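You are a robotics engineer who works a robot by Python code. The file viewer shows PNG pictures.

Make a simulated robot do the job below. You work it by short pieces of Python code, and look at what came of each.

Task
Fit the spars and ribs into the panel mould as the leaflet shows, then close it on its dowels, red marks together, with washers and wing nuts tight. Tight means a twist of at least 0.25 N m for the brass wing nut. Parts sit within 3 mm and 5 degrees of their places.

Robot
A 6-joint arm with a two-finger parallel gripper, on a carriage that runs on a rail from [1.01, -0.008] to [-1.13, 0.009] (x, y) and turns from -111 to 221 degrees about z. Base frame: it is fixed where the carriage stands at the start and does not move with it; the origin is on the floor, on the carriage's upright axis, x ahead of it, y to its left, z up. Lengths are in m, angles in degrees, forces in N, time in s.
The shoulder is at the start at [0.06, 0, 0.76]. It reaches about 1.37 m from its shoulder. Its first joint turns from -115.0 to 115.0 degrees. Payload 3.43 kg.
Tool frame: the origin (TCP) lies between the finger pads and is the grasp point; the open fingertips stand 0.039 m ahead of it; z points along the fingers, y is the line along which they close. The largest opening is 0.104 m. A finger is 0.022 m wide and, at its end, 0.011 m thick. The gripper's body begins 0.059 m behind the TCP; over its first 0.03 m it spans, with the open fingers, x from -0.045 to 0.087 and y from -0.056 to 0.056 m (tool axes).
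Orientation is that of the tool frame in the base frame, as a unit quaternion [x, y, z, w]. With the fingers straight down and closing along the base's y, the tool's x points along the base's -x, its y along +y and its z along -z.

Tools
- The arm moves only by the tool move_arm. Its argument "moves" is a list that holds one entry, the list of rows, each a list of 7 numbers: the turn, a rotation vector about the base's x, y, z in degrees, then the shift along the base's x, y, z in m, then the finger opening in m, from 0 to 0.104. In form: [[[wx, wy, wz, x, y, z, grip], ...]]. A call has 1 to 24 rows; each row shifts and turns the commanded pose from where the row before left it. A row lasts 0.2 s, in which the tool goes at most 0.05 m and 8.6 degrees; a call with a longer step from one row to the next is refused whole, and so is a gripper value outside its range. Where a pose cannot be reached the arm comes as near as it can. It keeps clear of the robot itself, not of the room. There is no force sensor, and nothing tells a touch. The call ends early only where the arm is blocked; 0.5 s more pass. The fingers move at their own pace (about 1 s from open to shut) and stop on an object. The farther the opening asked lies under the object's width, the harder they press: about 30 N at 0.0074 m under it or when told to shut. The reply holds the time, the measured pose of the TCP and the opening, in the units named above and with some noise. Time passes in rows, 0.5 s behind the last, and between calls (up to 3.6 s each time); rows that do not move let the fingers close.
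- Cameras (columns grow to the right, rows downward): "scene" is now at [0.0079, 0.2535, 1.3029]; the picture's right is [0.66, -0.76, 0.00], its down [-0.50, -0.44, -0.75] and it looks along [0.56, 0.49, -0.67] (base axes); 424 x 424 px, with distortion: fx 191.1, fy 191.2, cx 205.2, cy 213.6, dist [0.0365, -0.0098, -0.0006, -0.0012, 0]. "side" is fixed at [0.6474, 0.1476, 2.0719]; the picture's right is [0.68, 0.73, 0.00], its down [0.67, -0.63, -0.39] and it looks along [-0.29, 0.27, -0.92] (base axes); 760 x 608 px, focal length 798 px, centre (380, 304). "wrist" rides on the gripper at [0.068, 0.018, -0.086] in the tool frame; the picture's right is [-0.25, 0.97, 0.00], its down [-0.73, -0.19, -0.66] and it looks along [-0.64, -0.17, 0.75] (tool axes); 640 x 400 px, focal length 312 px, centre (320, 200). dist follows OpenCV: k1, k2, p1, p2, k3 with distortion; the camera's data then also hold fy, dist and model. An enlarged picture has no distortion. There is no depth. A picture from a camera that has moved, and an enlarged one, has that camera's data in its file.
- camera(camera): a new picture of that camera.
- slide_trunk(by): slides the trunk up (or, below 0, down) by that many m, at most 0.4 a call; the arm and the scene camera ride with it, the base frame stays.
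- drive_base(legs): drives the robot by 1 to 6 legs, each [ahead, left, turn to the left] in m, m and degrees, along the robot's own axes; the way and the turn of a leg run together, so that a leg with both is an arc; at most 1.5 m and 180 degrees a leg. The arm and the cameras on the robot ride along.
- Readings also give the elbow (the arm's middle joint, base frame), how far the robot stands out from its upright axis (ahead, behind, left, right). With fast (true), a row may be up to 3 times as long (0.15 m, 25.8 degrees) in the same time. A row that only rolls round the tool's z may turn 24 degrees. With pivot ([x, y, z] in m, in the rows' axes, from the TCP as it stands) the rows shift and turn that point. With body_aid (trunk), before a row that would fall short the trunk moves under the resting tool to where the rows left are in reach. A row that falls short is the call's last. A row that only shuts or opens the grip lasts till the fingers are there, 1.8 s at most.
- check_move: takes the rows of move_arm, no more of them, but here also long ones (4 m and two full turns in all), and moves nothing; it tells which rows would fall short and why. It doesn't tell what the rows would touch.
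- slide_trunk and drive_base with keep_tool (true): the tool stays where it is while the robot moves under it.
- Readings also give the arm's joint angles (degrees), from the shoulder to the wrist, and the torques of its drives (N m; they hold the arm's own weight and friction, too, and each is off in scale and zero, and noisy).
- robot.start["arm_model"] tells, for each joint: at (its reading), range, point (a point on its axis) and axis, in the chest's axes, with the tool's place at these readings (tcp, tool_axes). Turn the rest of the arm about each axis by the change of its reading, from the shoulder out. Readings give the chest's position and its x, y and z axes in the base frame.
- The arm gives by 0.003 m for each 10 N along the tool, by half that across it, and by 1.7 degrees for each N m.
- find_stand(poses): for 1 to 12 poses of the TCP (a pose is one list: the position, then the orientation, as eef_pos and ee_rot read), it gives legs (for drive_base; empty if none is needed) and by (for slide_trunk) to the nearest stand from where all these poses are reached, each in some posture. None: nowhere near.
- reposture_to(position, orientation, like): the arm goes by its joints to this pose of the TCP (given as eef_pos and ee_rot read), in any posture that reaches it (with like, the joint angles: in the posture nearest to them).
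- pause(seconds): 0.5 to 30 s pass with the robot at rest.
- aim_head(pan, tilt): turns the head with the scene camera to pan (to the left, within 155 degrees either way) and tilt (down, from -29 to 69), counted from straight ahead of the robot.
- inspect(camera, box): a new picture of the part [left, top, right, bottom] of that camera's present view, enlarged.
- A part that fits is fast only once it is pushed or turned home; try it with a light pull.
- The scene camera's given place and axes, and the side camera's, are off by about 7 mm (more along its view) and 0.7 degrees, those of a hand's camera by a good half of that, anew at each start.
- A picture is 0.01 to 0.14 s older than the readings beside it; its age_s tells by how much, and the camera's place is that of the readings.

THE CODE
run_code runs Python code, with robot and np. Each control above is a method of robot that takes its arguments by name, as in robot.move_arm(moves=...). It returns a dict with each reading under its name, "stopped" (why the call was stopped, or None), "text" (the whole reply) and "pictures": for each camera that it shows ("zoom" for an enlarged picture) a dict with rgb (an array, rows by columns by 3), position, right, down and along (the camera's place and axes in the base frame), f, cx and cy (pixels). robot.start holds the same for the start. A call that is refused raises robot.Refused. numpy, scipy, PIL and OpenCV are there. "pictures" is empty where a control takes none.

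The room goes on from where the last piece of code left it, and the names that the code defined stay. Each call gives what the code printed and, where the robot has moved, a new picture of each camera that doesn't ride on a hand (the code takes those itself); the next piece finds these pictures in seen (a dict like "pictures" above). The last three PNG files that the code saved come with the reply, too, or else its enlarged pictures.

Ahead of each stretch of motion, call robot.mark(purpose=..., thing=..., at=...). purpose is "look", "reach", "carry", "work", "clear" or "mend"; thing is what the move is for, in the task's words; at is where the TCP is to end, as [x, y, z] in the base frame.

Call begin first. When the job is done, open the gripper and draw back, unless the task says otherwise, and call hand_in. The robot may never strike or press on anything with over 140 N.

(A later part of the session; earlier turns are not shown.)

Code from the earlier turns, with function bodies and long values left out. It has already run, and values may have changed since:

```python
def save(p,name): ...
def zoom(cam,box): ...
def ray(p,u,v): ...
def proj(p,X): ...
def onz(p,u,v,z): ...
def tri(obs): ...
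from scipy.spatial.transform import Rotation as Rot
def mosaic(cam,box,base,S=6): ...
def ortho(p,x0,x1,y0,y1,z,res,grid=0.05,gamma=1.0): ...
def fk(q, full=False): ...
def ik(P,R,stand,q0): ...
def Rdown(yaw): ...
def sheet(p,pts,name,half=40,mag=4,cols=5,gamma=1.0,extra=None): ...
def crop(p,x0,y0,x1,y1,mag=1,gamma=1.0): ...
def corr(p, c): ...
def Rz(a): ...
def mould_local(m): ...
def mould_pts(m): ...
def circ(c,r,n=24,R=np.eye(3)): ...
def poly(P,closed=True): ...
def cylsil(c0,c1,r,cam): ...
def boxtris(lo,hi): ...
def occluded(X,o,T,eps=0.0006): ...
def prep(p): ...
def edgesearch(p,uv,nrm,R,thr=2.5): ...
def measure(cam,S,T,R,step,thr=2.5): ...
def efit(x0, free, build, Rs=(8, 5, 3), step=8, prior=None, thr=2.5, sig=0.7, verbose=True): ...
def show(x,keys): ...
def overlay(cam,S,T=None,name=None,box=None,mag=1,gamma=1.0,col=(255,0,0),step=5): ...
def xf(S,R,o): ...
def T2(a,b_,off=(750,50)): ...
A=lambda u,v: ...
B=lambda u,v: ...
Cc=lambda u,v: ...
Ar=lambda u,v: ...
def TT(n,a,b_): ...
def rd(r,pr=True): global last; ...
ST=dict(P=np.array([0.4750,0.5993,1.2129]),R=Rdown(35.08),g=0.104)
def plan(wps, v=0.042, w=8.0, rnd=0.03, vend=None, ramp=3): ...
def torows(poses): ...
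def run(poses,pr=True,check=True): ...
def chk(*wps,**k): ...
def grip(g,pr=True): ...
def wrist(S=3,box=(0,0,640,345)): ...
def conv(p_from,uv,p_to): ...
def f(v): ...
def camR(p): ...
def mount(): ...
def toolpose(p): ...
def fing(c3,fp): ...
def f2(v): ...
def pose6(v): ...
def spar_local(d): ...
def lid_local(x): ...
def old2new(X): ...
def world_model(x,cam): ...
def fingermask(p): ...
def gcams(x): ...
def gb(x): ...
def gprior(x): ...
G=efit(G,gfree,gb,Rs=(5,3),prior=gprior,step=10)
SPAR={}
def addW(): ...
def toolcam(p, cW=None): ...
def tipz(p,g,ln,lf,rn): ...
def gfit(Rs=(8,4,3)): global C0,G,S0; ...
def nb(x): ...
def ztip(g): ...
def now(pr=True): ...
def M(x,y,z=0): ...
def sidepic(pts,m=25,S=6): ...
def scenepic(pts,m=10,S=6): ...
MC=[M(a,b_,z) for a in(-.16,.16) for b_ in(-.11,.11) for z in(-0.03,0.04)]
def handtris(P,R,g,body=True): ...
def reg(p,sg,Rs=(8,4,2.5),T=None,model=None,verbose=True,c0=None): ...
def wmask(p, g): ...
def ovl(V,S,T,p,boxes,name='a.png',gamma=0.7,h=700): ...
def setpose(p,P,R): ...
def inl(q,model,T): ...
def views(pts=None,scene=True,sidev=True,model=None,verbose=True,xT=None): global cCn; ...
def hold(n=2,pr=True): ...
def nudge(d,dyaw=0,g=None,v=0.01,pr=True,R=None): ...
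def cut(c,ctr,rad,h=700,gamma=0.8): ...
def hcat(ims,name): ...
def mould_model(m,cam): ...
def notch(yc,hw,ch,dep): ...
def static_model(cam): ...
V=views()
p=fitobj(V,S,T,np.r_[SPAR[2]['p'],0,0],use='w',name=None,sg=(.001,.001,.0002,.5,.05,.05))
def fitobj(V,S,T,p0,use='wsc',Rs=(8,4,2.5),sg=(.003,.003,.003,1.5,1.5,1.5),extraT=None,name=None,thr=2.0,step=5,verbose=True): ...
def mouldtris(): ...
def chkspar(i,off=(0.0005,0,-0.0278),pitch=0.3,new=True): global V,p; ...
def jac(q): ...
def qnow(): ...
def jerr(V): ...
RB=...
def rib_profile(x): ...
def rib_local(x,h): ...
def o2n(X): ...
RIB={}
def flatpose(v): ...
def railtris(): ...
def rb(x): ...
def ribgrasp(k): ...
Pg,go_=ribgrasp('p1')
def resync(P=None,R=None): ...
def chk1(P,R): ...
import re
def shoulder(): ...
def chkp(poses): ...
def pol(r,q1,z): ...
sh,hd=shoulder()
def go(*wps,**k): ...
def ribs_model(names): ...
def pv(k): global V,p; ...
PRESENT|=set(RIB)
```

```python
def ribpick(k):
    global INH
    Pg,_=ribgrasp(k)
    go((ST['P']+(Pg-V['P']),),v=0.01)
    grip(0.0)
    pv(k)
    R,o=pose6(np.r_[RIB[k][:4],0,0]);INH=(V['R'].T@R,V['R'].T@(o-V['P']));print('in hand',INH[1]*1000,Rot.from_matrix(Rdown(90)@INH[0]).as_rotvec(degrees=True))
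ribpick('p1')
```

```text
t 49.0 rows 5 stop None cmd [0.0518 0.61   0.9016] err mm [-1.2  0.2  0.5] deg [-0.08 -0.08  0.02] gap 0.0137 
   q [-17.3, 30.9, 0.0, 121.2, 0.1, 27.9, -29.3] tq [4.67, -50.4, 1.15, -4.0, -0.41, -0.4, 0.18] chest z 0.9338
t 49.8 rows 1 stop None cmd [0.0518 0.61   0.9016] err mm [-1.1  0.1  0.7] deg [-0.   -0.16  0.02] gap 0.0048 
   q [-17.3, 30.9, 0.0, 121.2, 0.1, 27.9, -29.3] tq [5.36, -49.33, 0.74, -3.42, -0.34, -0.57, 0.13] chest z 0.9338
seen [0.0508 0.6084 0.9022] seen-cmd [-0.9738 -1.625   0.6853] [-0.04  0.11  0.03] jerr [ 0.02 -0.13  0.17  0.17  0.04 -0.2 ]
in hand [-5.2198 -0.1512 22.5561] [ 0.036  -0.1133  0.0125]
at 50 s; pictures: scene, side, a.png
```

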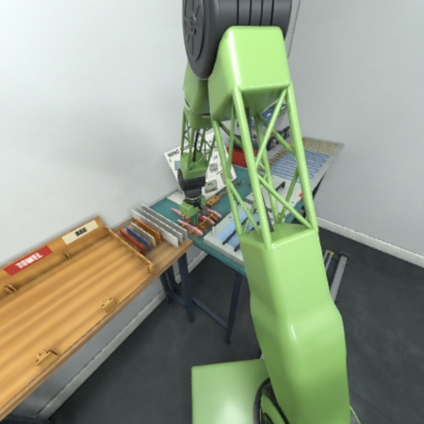

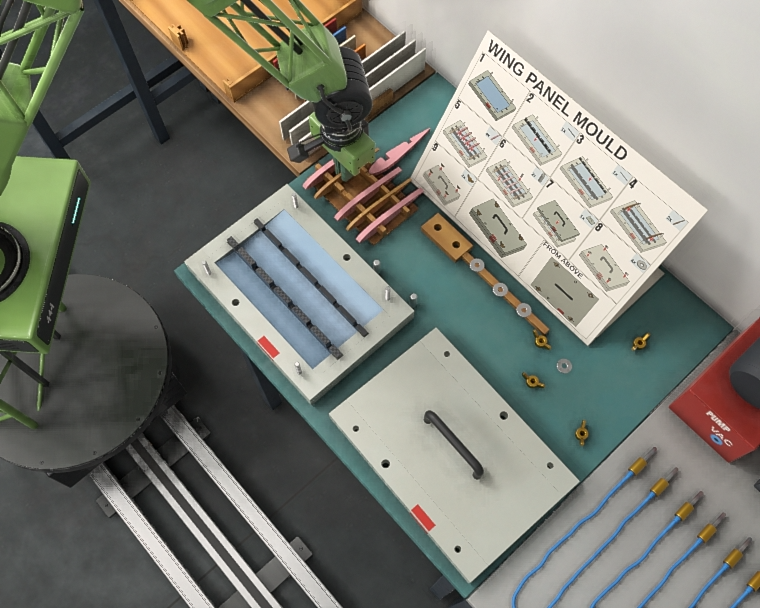

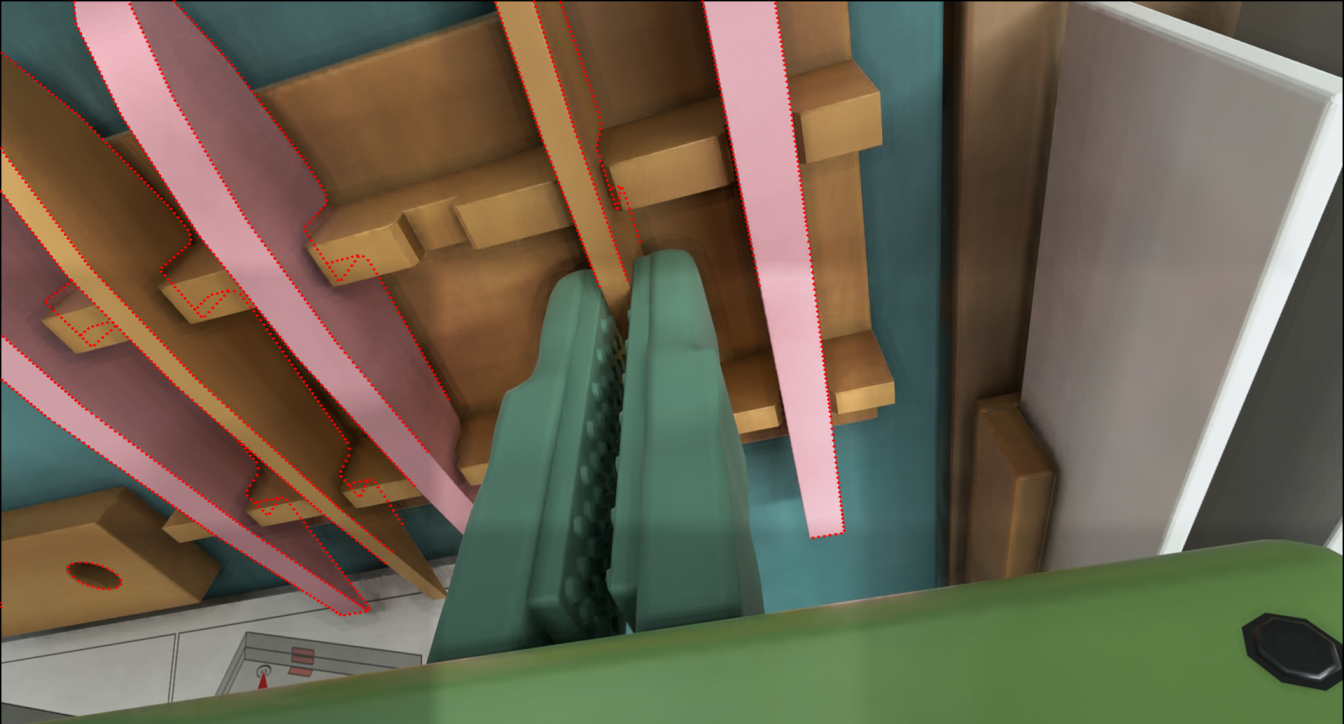

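```python
ps=sidepic(MC,5);ps['T']=handtris(V['P'],V['R'],0.005)
SEAT={}
for i,(yy,zz) in {1:(-0.030,-0.0112),2:(0.025,-0.0068)}.items():
    S,T=spar_local(SPAR[i]['d'])
    SEAT[i]=fitobj({'s':ps},S,T,np.r_[M(0,yy,zz),G['yaw'],0,0],use='s',Rs=(5,3,2),sg=(.001,.001,.0001,.3,.02,.05),extraT=mouldtris())
    print((Rz(-G['yaw'])@(SEAT[i][:3]-M(0,yy,0)))*1000,SEAT[i][3]-G['yaw'])
def seated_model():
    S=[];T=[mouldtris()]
    for i in(1,2):
        s_,t_=spar_local(SPAR[i]['d']);R,o=pose6(SEAT[i]);S.append(xf(s_,R,o));T.append(xf(t_,R,o))
    for k,v in PLACED.items():
        s_,t_=rib_local(RB,RB['tp'] if k[0]=='p' else RB['tf']);R,o=pose6(v);S.append(xf(s_,R,o));T.append(xf(t_,R,o))
    return np.concatenate(S),np.concatenate(T)
PLACED={}
def slot(j):
    xs=(j-2.5)*0.046
    a=pose6(SEAT[1]);b_=pose6(SEAT[2]);A_=a[0]@[xs,0,0]+a[1];B_=b_[0]@[xs,0,0]+b_[1]
    d=B_-A_;yaw=np.degrees(np.arctan2(-d[0],d[1]));yaw=G['yaw']+0.5*(yaw-G['yaw'])
    o=(A_+B_)/2+Rz(yaw)@[0,0.00265,0];o[2]=G['z']
    return o,yaw
def ribcheck(k,j,fit=True):
    global V,p
    o,yaw=slot(j);Ss,Ts=seated_model()
    S,T=rib_local(RB,RB['tp'] if k[0]=='p' else RB['tf'])
    Rg=ST['R']@INH[0];og=np.array(last['eef_pos'])+ST['R']@INH[1]
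    V=views([o+[a,b_,c] for a in(-.02,.02) for b_ in(-.085,.085) for c in(0,.04)],verbose=False,model=lambda c:np.concatenate([mould_model(G,c),Ss]),xT=np.concatenate([Ts,xf(T,Rg,og)]))
    Rg=V['R']@INH[0];og=V['P']+V['R']@INH[1];p0=np.r_[og,Rot.from_matrix(Rg).as_euler('ZYX',degrees=True)]
    print('seen-cmd',((V['P']-ST['P'])*1000).round(2),'jerr',jerr(V).round(2),'\nby hand: off mm',((og-o)*1000).round(2),'ang',(p0[3:]-[yaw,0,0]).round(2))
    p=fitobj(V,S,T,p0,Rs=(5,3,2),sg=(.0005,.0005,.0005,.4,.4,.4),extraT=Ts) if fit else p0
    print('by fit : off mm',((p[:3]-o)*1000).round(2),'ang',(p[3:]-[yaw,0,0]).round(2))
    for c in 'wsc': V[c]['T']=np.concatenate([V[c]['T'],Ts])
    ovl(V,S,T,p,[('w',o+[0,-0.025,0.01],0.035),('s',o+[0,0,0.01],0.085),('c',o+[0,0,0.01],0.08)],'a.png',h=620)
    return p[:3]-o,p[3]-yaw
def ribcarry(k,j,h=0.0255,bias=(0,0,0)):
    o,yaw=slot(j);R=Rdown(90+yaw);Pt=o-R@INH[1]+bias
    robot.mark(purpose='carry',thing='ply rib' if k[0]=='p' else 'foam rib',at=[float(a) for a in Pt])
    PRESENT.discard(k)
    go(([ST['P'][0],ST['P'][1],0.915],None,None,0.012),([ST['P'][0],ST['P'][1],0.982],),([Pt[0],Pt[1],0.982],R),(Pt+[0,0,h],None,None,0.02),rnd=0.03)
cCn=np.zeros(6)
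ribcarry('p1',0,bias=(0.0007,0.0012,-0.0006))
e,ey=ribcheck('p1',0)
```

```text
n [549] med [0.14]
pose [ 0.1614  0.3773  0.8787 -0.3432 -0.0005 -0.0317] sd mm [0.12 0.1  0.1 ] [0.02 0.02 0.04] slack mm [array([0.  , 0.  , 0.01])]
[ -0.1032  -0.4053 -11.2105] 0.00047096055212458854
n [524] med [0.24]
pose [ 0.1617  0.4324  0.883  -0.3541 -0.0031 -0.0543] sd mm [0.12 0.11 0.1 ] [0.02 0.02 0.04] slack mm [array([0.  , 0.  , 0.03])]
[-0.1704 -0.347  -6.8289] -0.010503246656348497
t 52.7 rows 12 stop None cmd [0.0471 0.4042 0.9373] err mm [-1.5 -0.4  0.1] deg [-0.08 -0.08 -0.02] gap 0.0048 
   q [-5.6, 19.6, 0.0, 140.1, 0.1, 20.3, -41.0] tq [5.05, -35.11, 1.36, -1.99, -0.3, -0.53, 0.09] chest z 0.9338
seen-cmd [-1.11 -2.37  0.45] jerr [ 0.13 -0.17  0.27  0.27 -0.11 -0.4 ] 
by hand: off mm [-0.44 -1.15 25.35] ang [ 0.02 -0.05  0.11]
n [254, 181, 101] med [0.29, 0.21, 0.22]
pose [ 0.046   0.4072  0.9151 -0.171  -0.0311  0.0752] sd mm [0.08 0.08 0.14] [0.04 0.09 0.06] slack mm [array([-0.13, -0.1 ,  0.21]), array([ 0.18,  0.07, -0.07]), array([-0.35, -0.02, -0.27])]
by fit : off mm [-0.53 -1.03 25.19] ang [ 0.14 -0.03  0.08]
at 53 s; pictures: scene, side, a.png
```

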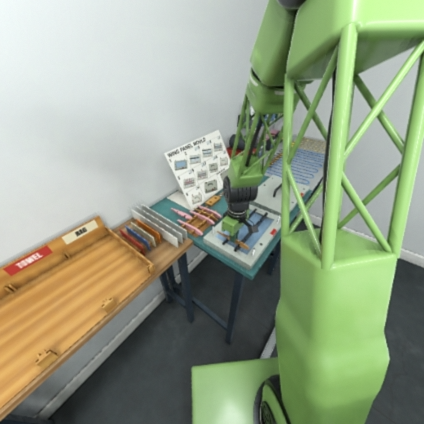

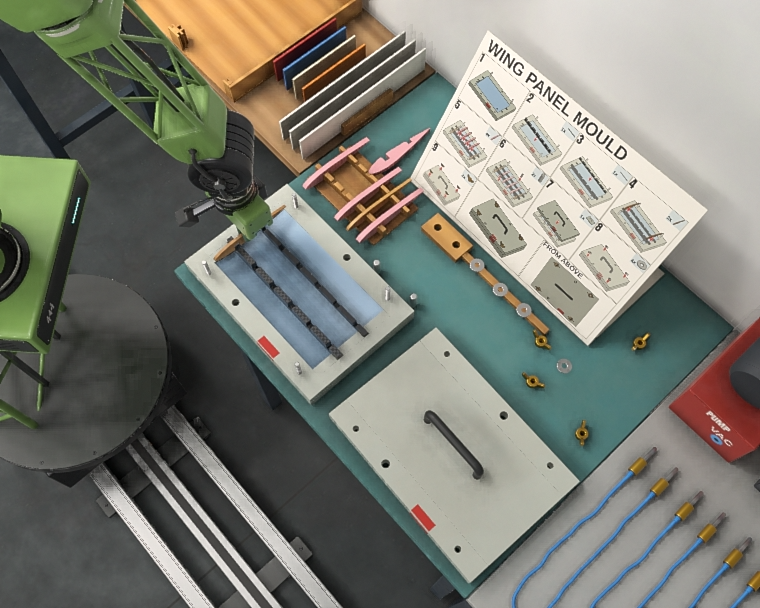

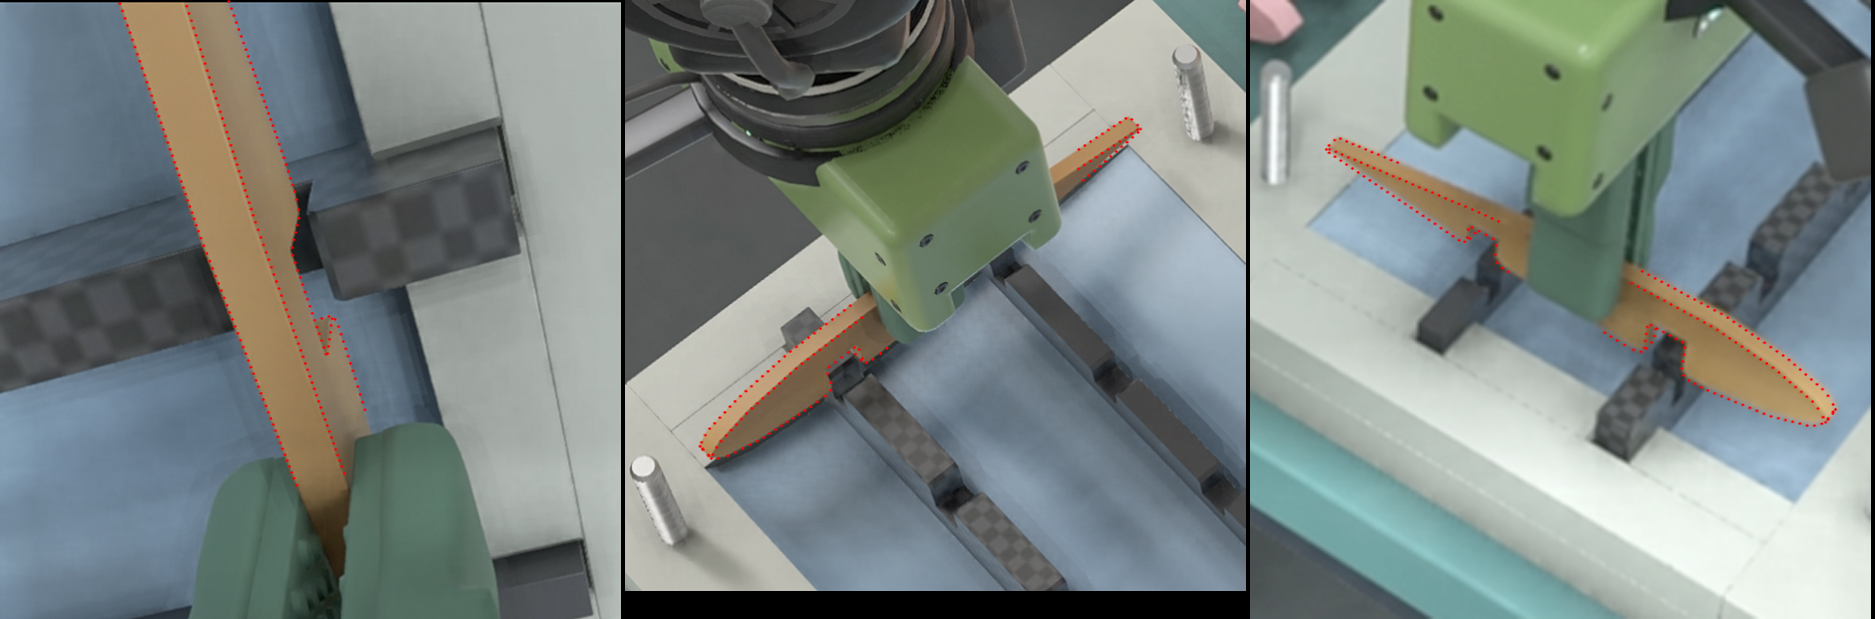

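```python
def ribdown(e,h,v=0.004,k=1.0):
    d=np.array([-e[0]*k,-e[1]*k,h-e[2]])
    go((ST['P']+d*[1,1,0.25],),(ST['P']+d,),v=v,rnd=0.001)
ribdown(e,0.013)
e,ey=ribcheck('p1',0)
```

```text
t 54.3 rows 6 stop None cmd [0.0476 0.4052 0.9251] err mm [-0.2  0.6  0.4] deg [-0.08 -0.08 -0.02] gap 0.0048 
   q [-5.6, 20.9, 0.0, 140.5, 0.2, 18.5, -41.0] tq [5.06, -37.75, 0.69, -1.59, -0.25, -0.39, 0.07] chest z 0.9338
seen-cmd [-0.63 -1.59 -0.37] jerr [ 0.12 -0.04  0.21  0.4  -0.2  -0.55] 
by hand: off mm [ 0.57  0.68 12.35] ang [ 0.06 -0.04  0.14]
n [253, 175, 91] med [0.25, 0.18, 0.22]
pose [ 0.0469  0.409   0.9023 -0.1521  0.1846  0.099 ] sd mm [0.08 0.08 0.14] [0.04 0.09 0.07] slack mm [array([-0.18, -0.04,  0.2 ]), array([ 0.21,  0.02, -0.09]), array([-0.31,  0.03, -0.21])]
by fit : off mm [ 0.38  0.79 12.4 ] ang [0.16 0.18 0.1 ]
at 54 s; pictures: scene, side, a.png
```

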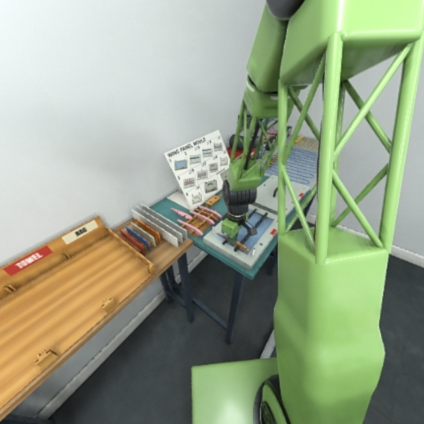

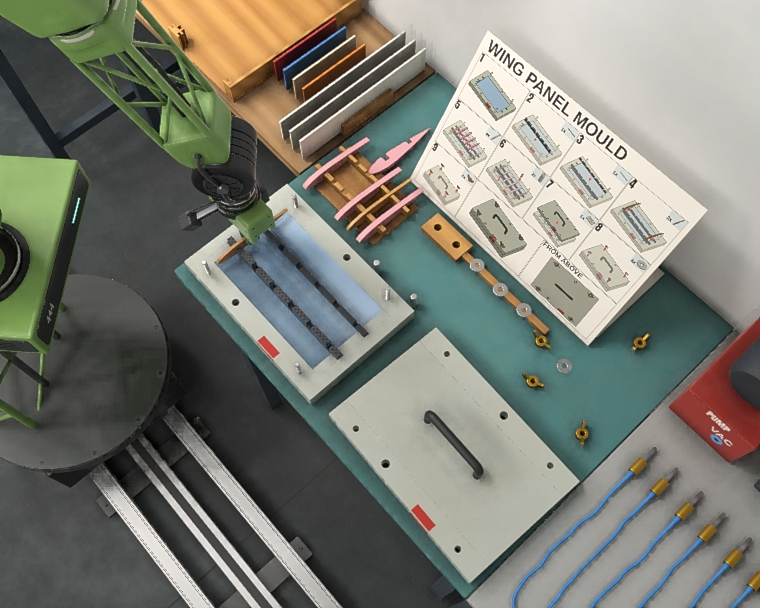

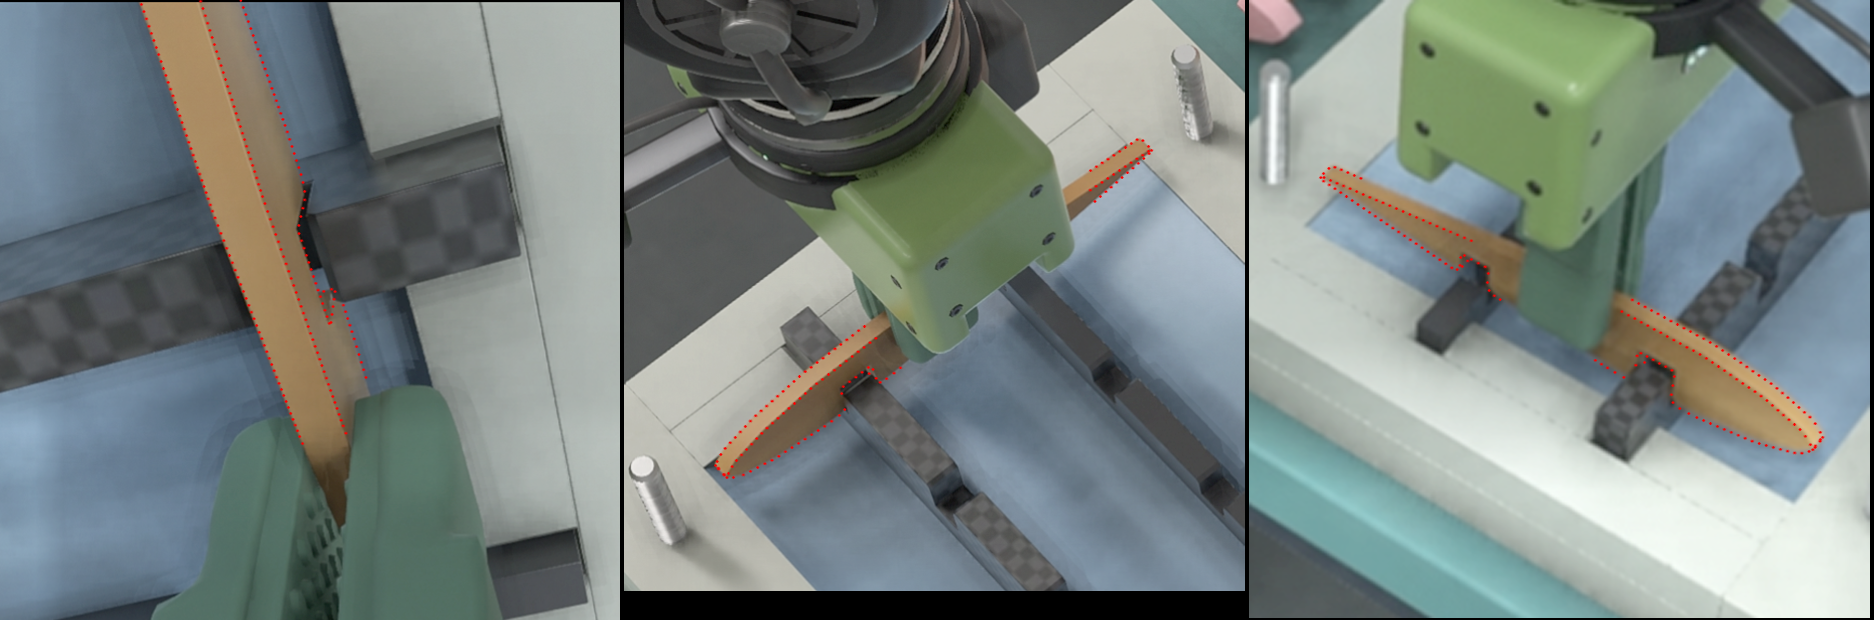

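```python
ribdown(e,0.003,v=0.003,k=0.7)
e,ey=ribcheck('p1',0)
```

```text
t 55.8 rows 6 stop None cmd [0.0474 0.4047 0.9157] err mm [-1.1 -1.   1.3] deg [-0.   -0.16 -0.02] gap 0.0048 
   q [-5.5, 21.7, 0.0, 141.1, 0.3, 17.2, -41.3] tq [4.98, -37.32, 1.21, -0.92, -0.95, -0.34, 0.5] chest z 0.9338
seen-cmd [-0.66 -2.24  1.24] jerr [ 0.17 -0.22  0.19  0.41  0.   -0.58] 
by hand: off mm [ 0.28 -0.52  4.56] ang [ 0.03 -0.04  0.13]
n [233, 165, 80] med [0.19, 0.18, 0.25]
pose [ 0.0468  0.4076  0.8944 -0.174   0.1714  0.1112] sd mm [0.08 0.09 0.14] [0.04 0.09 0.07] slack mm [array([-0.1 , -0.09,  0.16]), array([ 0.15,  0.06, -0.06]), array([-0.3 ,  0.04, -0.19])]
by fit : off mm [ 0.19 -0.6   4.55] ang [0.13 0.17 0.11]
at 56 s; pictures: scene, side, a.png
```

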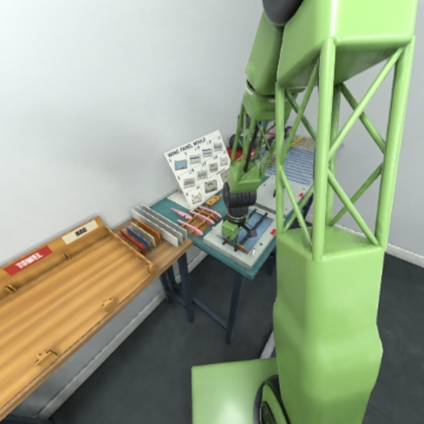

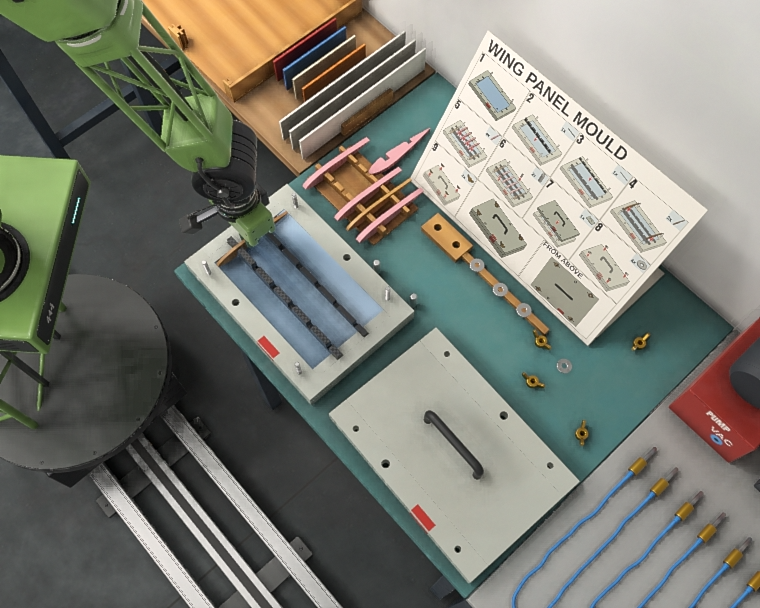

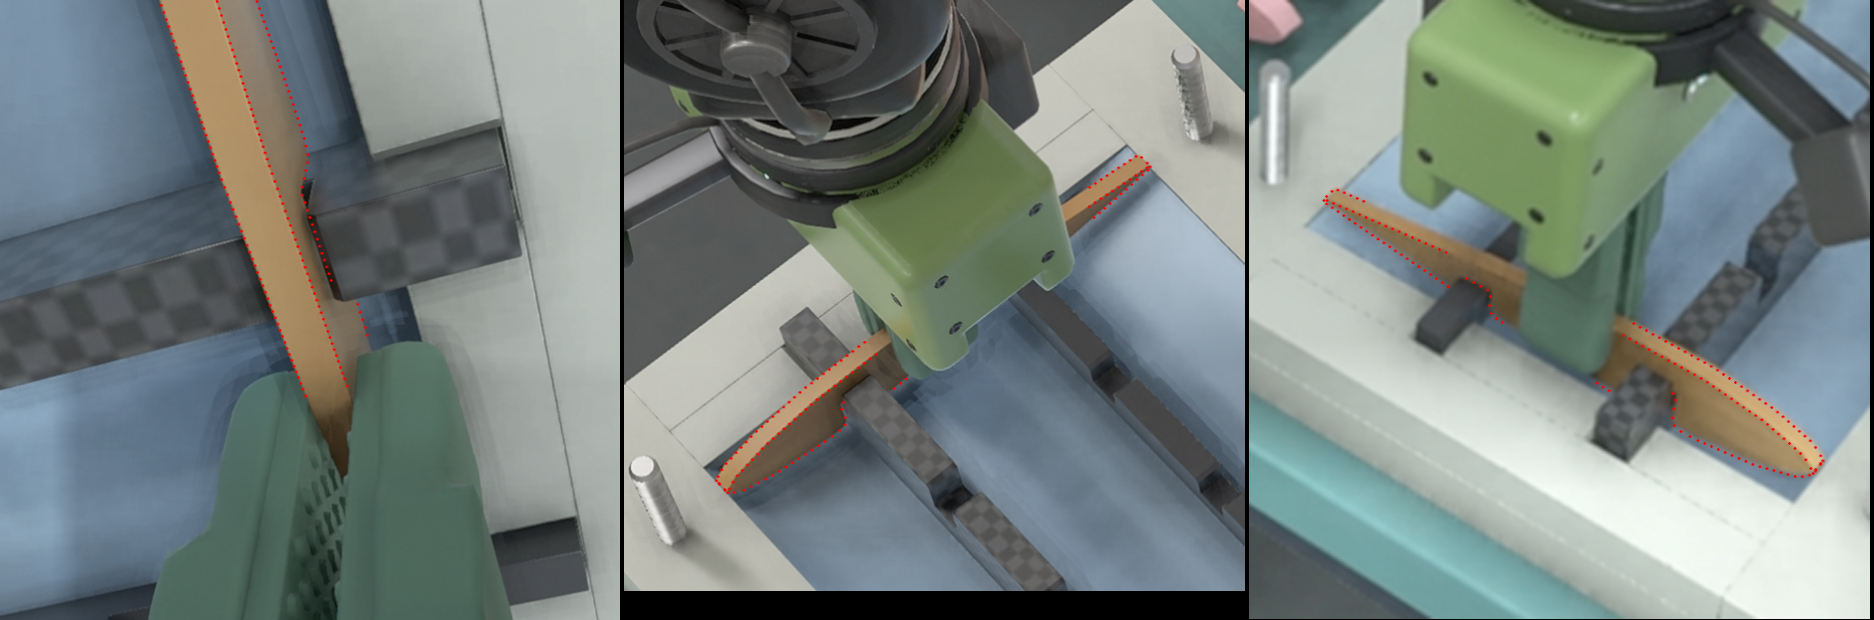

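```python
robot.mark(purpose='work',thing='ply rib',at=[0.0465,0.403,0.9125])
go((ST['P']+[0,0.0006,-0.001],),(ST['P']+[0,0.0006,-0.006],),v=0.003,rnd=0.001)
e,ey=ribcheck('p1',0)
```

```text
t 56.8 rows 5 stop None cmd [0.0474 0.4053 0.9097] err mm [-0.8 -1.1  2.2] deg [-0.08 -0.08 -0.02] gap 0.0048 
   q [-5.7, 22.2, 0.0, 141.2, 0.3, 16.6, -41.2] tq [5.42, -36.99, 1.8, -1.27, -0.35, -0.94, 0.15] chest z 0.9339
seen-cmd [-1.06 -2.04  2.1 ] jerr [ 0.16 -0.31  0.17  0.73  0.13 -0.89] 
by hand: off mm [-0.16  0.29 -0.57] ang [0.05 0.04 0.18]
n [217, 164, 69] med [0.14, 0.14, 0.22]
pose [ 0.0463  0.4085  0.8893 -0.2275  0.2374  0.1793] sd mm [0.08 0.09 0.14] [0.04 0.09 0.07] slack mm [array([-0.09, -0.03,  0.14]), array([ 0.12, -0.03, -0.08]), array([-0.2 ,  0.18, -0.1 ])]
by fit : off mm [-0.26  0.27 -0.57] ang [0.08 0.24 0.18]
at 57 s; pictures: scene, side, a.png
```

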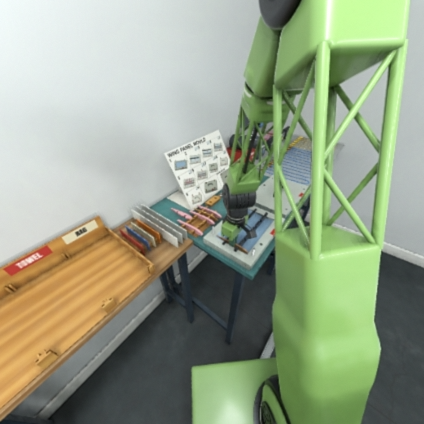

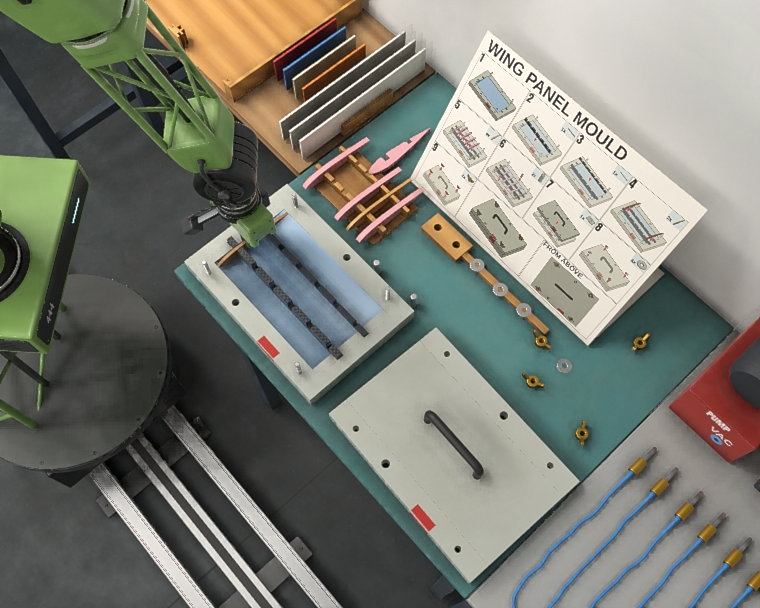

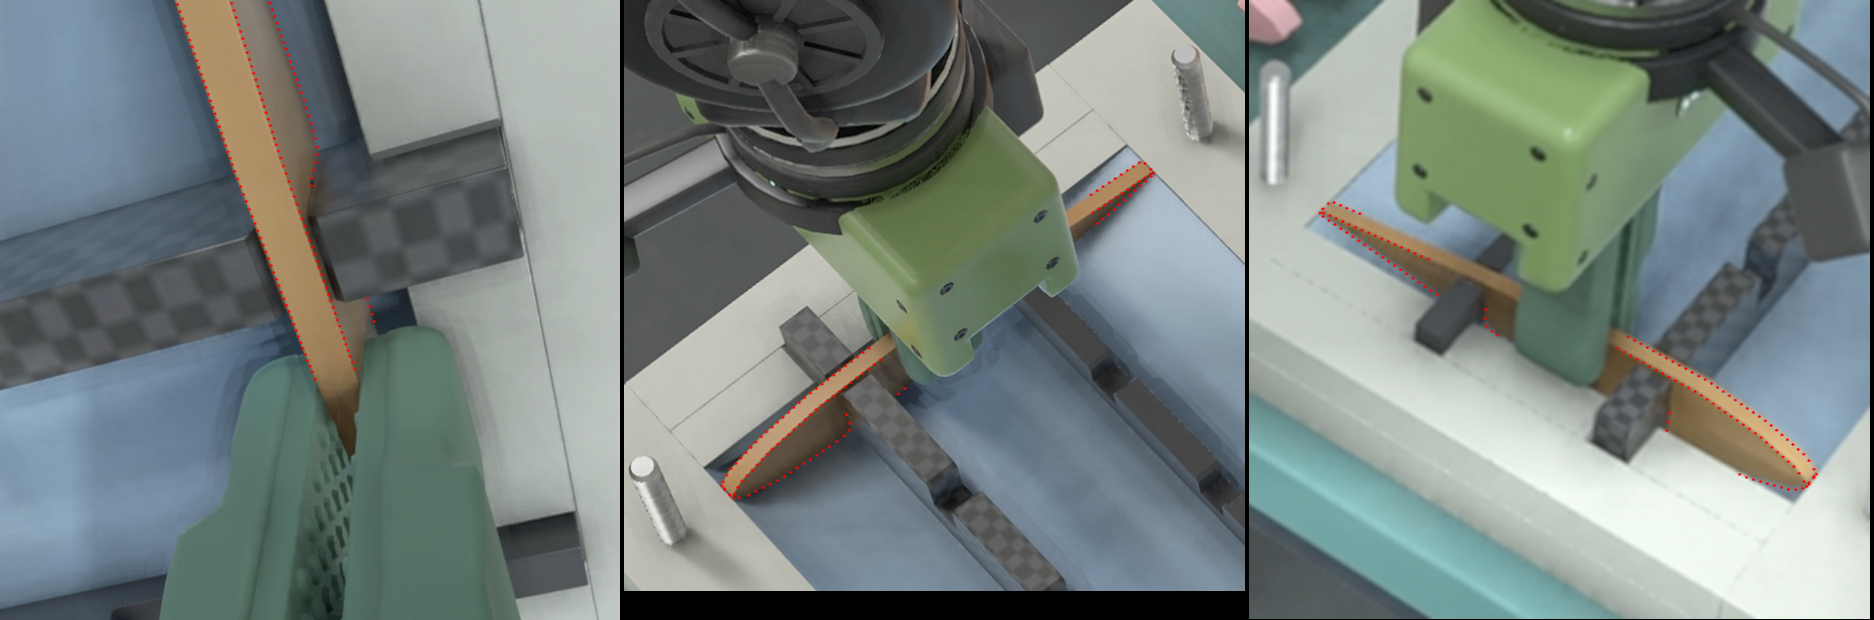

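```python
def release(g,unload=0.0015,n=3,thing='',up=0.001):
    robot.mark(purpose='clear',thing=thing,at=[float(ST['P'][0]),float(ST['P'][1]),float(ST['P'][2]+0.05)])
    P0=ST['P']+[0,0,unload]
    run([(P0,ST['R'],ST['g'])]+[(P0+[0,0,up*(i+1)/n],ST['R'],g) for i in range(n)])
def ribreach(k,zs=0.968):
    Pg,g=ribgrasp(k)
    robot.mark(purpose='reach',thing='ply rib' if k[0]=='p' else 'foam rib',at=[float(a) for a in Pg])
    go(([ST['P'][0],ST['P'][1],zs],),([Pg[0]+0.0009,Pg[1]+0.0015,zs],Rdown(90-0.34),g),(Pg+[0.0009,0.0015,0.019],None,None,0.02),rnd=0.03)
    pv(k)
PLACED['p1']=p.copy()
release(0.012,thing='ply rib')
ribreach('p4')
```

```text
t 58.1 rows 4 stop None cmd [0.0474 0.4053 0.9122] err mm [ 0.2 -0.3  0.1] deg [-0.08 -0.08 -0.02] gap 0.012 
   q [-5.6, 22.2, 0.0, 141.1, 0.4, 16.9, -41.3] tq [4.64, -38.62, 1.19, -1.23, -0.36, -0.55, 0.14] chest z 0.9337
t 60.7 rows 11 stop None cmd [0.1358 0.6095 0.9218] err mm [-0.6 -1.3 -0.3] deg [-0.   -0.16  0.02] gap 0.014 
   q [-11.1, 31.8, 0.0, 115.0, 0.1, 33.1, -35.5] tq [4.59, -51.8, 0.05, -5.08, -0.28, -0.58, 0.07] chest z 0.9338
seen [0.1357 0.6064 0.9215] seen-cmd [-0.1536 -3.0784 -0.3028] [0.12 0.08 0.07] jerr [ 0.18 -0.13  0.37  0.26 -0.29 -0.47]
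at 61 s; pictures: scene, side, a.png
```

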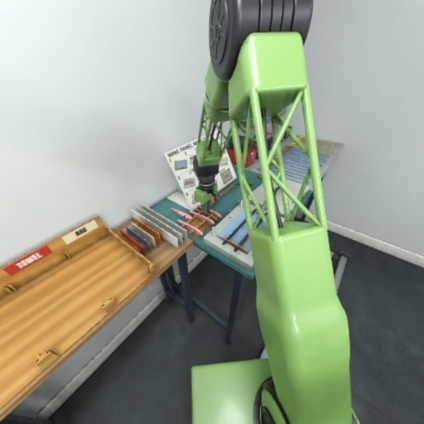

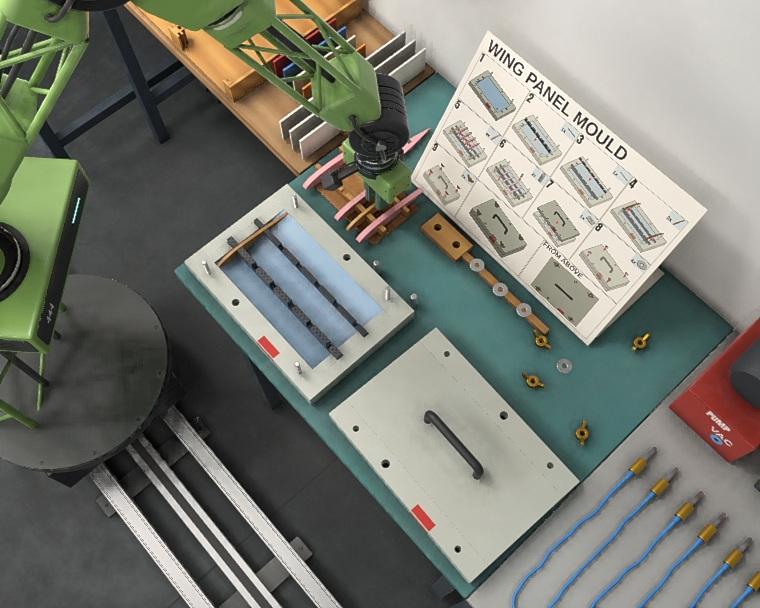

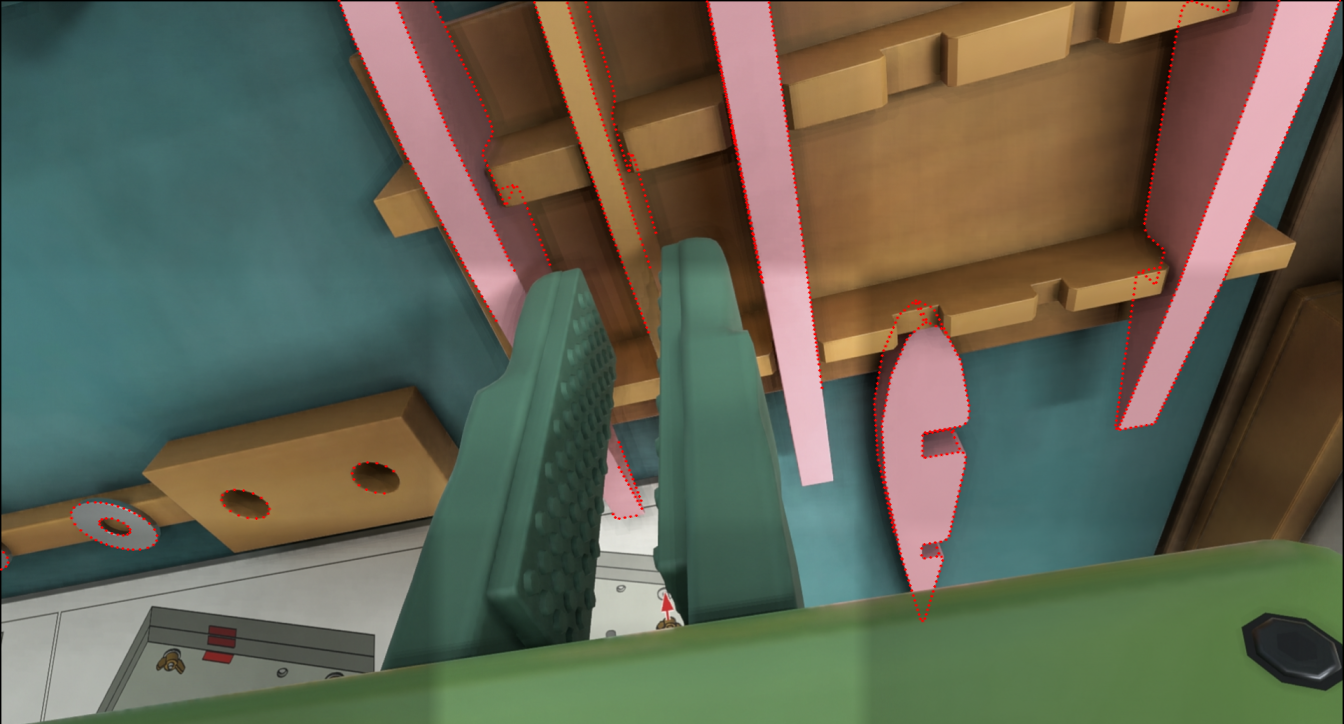

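```python
ribpick('p4')
_slot=slot
def slot(j):
    o,yaw=_slot(j);return o+[0,0.00025,0],yaw
ribcarry('p4',5,bias=(0.0007,0.0019,-0.0005))
e,ey=ribcheck('p4',5)
```

```text
t 61.9 rows 4 stop None cmd [0.1351 0.611  0.9031] err mm [ 0.  -0.8 -0.4] deg [ 0.16 -0.16  0.02] gap 0.014 
   q [-11.3, 33.0, 0.0, 115.6, 0.1, 31.3, -35.3] tq [5.09, -52.51, 1.4, -4.61, -0.26, -0.5, 0.12] chest z 0.9338
t 62.6 rows 1 stop None cmd [0.1351 0.611  0.9031] err mm [ 0.4 -0.5 -0.2] deg [ 0.16 -0.16  0.02] gap 0.0047 
   q [-11.3, 33.0, 0.0, 115.5, 0.1, 31.3, -35.4] tq [5.22, -52.49, 1.33, -5.09, -0.23, -0.49, 0.09] chest z 0.9338
seen [0.1345 0.6089 0.9037] seen-cmd [-0.5301 -2.1785  0.5167] [0.12 0.07 0.1 ] jerr [ 0.11 -0.16  0.28  0.24 -0.18 -0.42]
in hand [-4.052  -0.4181 24.0375] [-0.1183 -0.0688 -0.1024]
t 65.6 rows 13 stop None cmd [0.2768 0.4049 0.9389] err mm [ 0.9 -0.7  0.5] deg [ 0.08 -0.24  0.07] gap 0.0047 
   q [9.8, 28.4, 0.0, 119.3, 0.2, 32.1, -56.5] tq [5.4, -47.9, 0.25, -5.22, -0.37, -0.59, 0.07] chest z 0.9338
seen-cmd [ 0.48 -1.09 -0.04] jerr [ 0.16 -0.05  0.12  0.32 -0.26 -0.47] 
by hand: off mm [ 1.2   0.91 24.98] ang [-0.06 -0.14  0.13]
n [249, 142, 99] med [0.22, 0.15, 0.26]
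pose [ 0.2774  0.408   0.9147 -0.1202 -0.0647  0.0821] sd mm [0.08 0.09 0.15] [0.03 0.08 0.08] slack mm [array([-0.09, -0.  ,  0.13]), array([ 0.12, -0.  , -0.04]), array([-0.17,  0.01, -0.18])]
by fit : off mm [ 0.82  0.96 24.88] ang [ 0.19 -0.06  0.08]
at 66 s; pictures: scene, side, a.png
```

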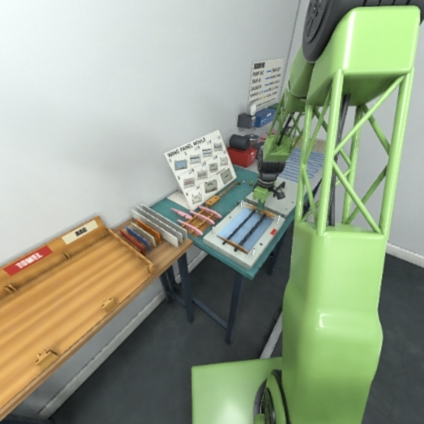

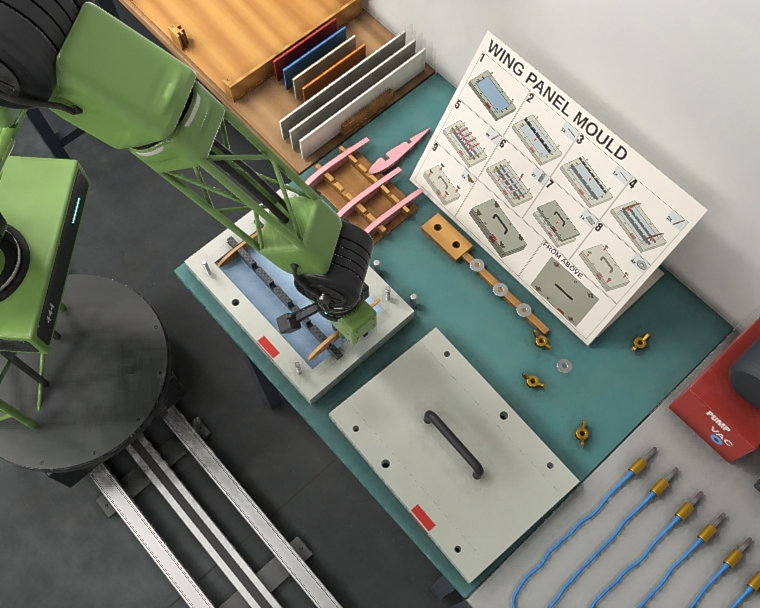

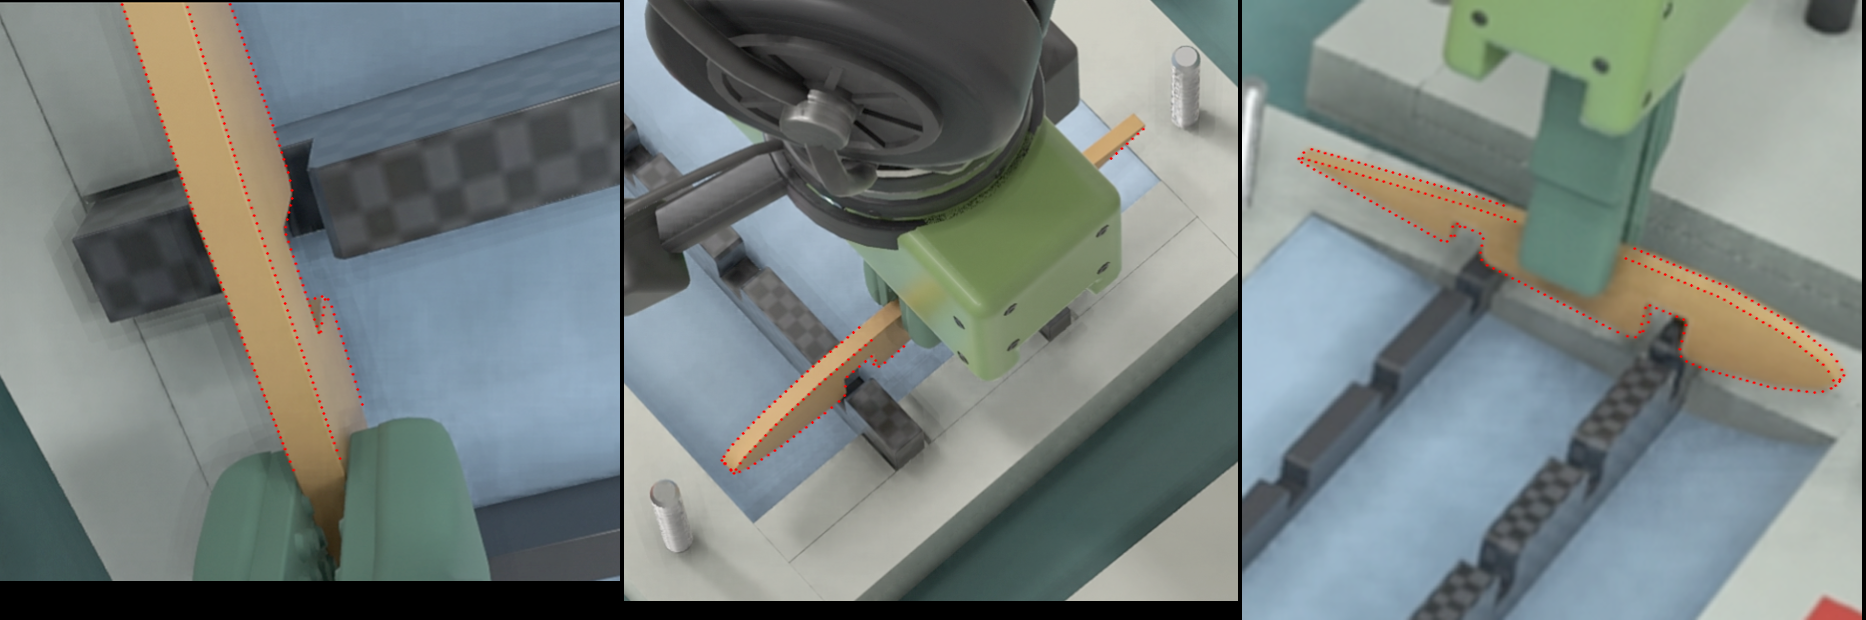

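```python
ribdown(e,0.0125,k=0.7)
e,ey=ribcheck('p4',5)
```

```text
t 67.1 rows 6 stop None cmd [0.2763 0.4042 0.9265] err mm [-0.2  0.1 -0. ] deg [ 0.16 -0.16 -0.02] gap 0.0047 
   q [9.8, 29.2, 0.0, 119.9, 0.2, 30.7, -56.5] tq [5.2, -49.23, 0.99, -5.01, -0.32, -0.53, 0.14] chest z 0.9338
seen-cmd [ 0.13 -1.31  0.35] jerr [ 0.17 -0.09  0.14  0.38 -0.21 -0.55] 
by hand: off mm [ 0.26  0.02 13.  ] ang [-0.05 -0.09  0.13]
n [244, 130, 99] med [0.26, 0.15, 0.22]
pose [ 0.2764  0.407   0.9027 -0.1394 -0.0262  0.0936] sd mm [0.08 0.09 0.15] [0.04 0.09 0.08] slack mm [array([-0.15, -0.1 ,  0.11]), array([ 0.16,  0.04, -0.04]), array([-0.16,  0.15, -0.11])]
by fit : off mm [-0.16 -0.05 12.87] ang [ 0.17 -0.03  0.09]
at 67 s; pictures: scene, side, a.png
```

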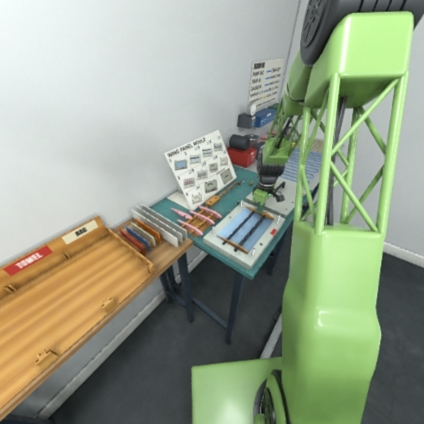

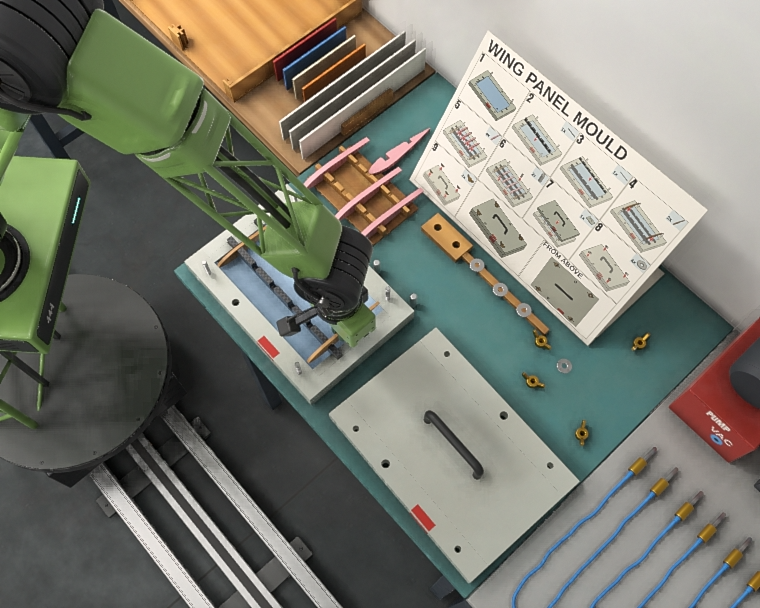

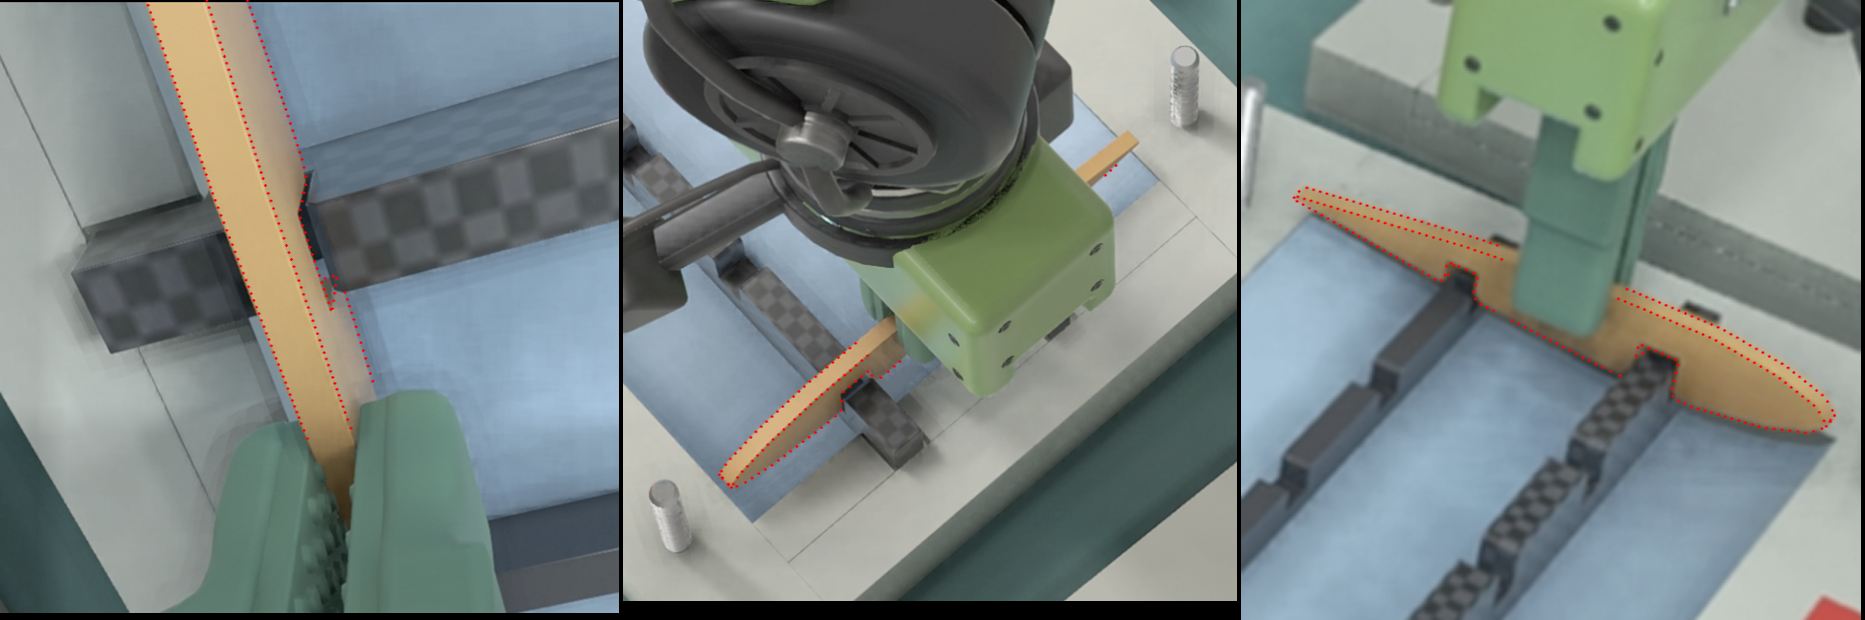

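```python
robot.mark(purpose='work',thing='ply rib',at=[0.2765,0.403,0.9135])
nudge([0,0,-e[2]-0.0022],v=0.003)
e,ey=ribcheck('p4',5)
```

```text
t 68.8 rows 8 stop None cmd [0.2763 0.4042 0.9115] err mm [ 0.2 -0.2  2.2] deg [ 0.16 -0.16 -0.02] gap 0.0047 
   q [9.8, 30.2, 0.0, 120.4, 0.3, 29.2, -56.5] tq [4.18, -47.34, 0.56, -3.95, -0.28, -0.46, 0.15] chest z 0.9338
seen-cmd [ 0.18 -1.22  1.7 ] jerr [ 0.18 -0.2   0.12  0.54 -0.17 -0.68] 
by hand: off mm [ 0.33  0.16 -0.72] ang [-0.09 -0.13  0.24]
n [217, 115, 86] med [0.1, 0.13, 0.25]
pose [ 0.2765  0.4069  0.8893 -0.1725 -0.0846  0.0898] sd mm [0.08 0.09 0.16] [0.06 0.09 0.1 ] slack mm [array([-0.05, -0.11,  0.  ]), array([ 0.06,  0.07, -0.01]), array([-0.03,  0.06, -0.  ])]
by fit : off mm [-0.04 -0.18 -0.55] ang [ 0.14 -0.08  0.09]
at 69 s; pictures: scene, side, a.png
```

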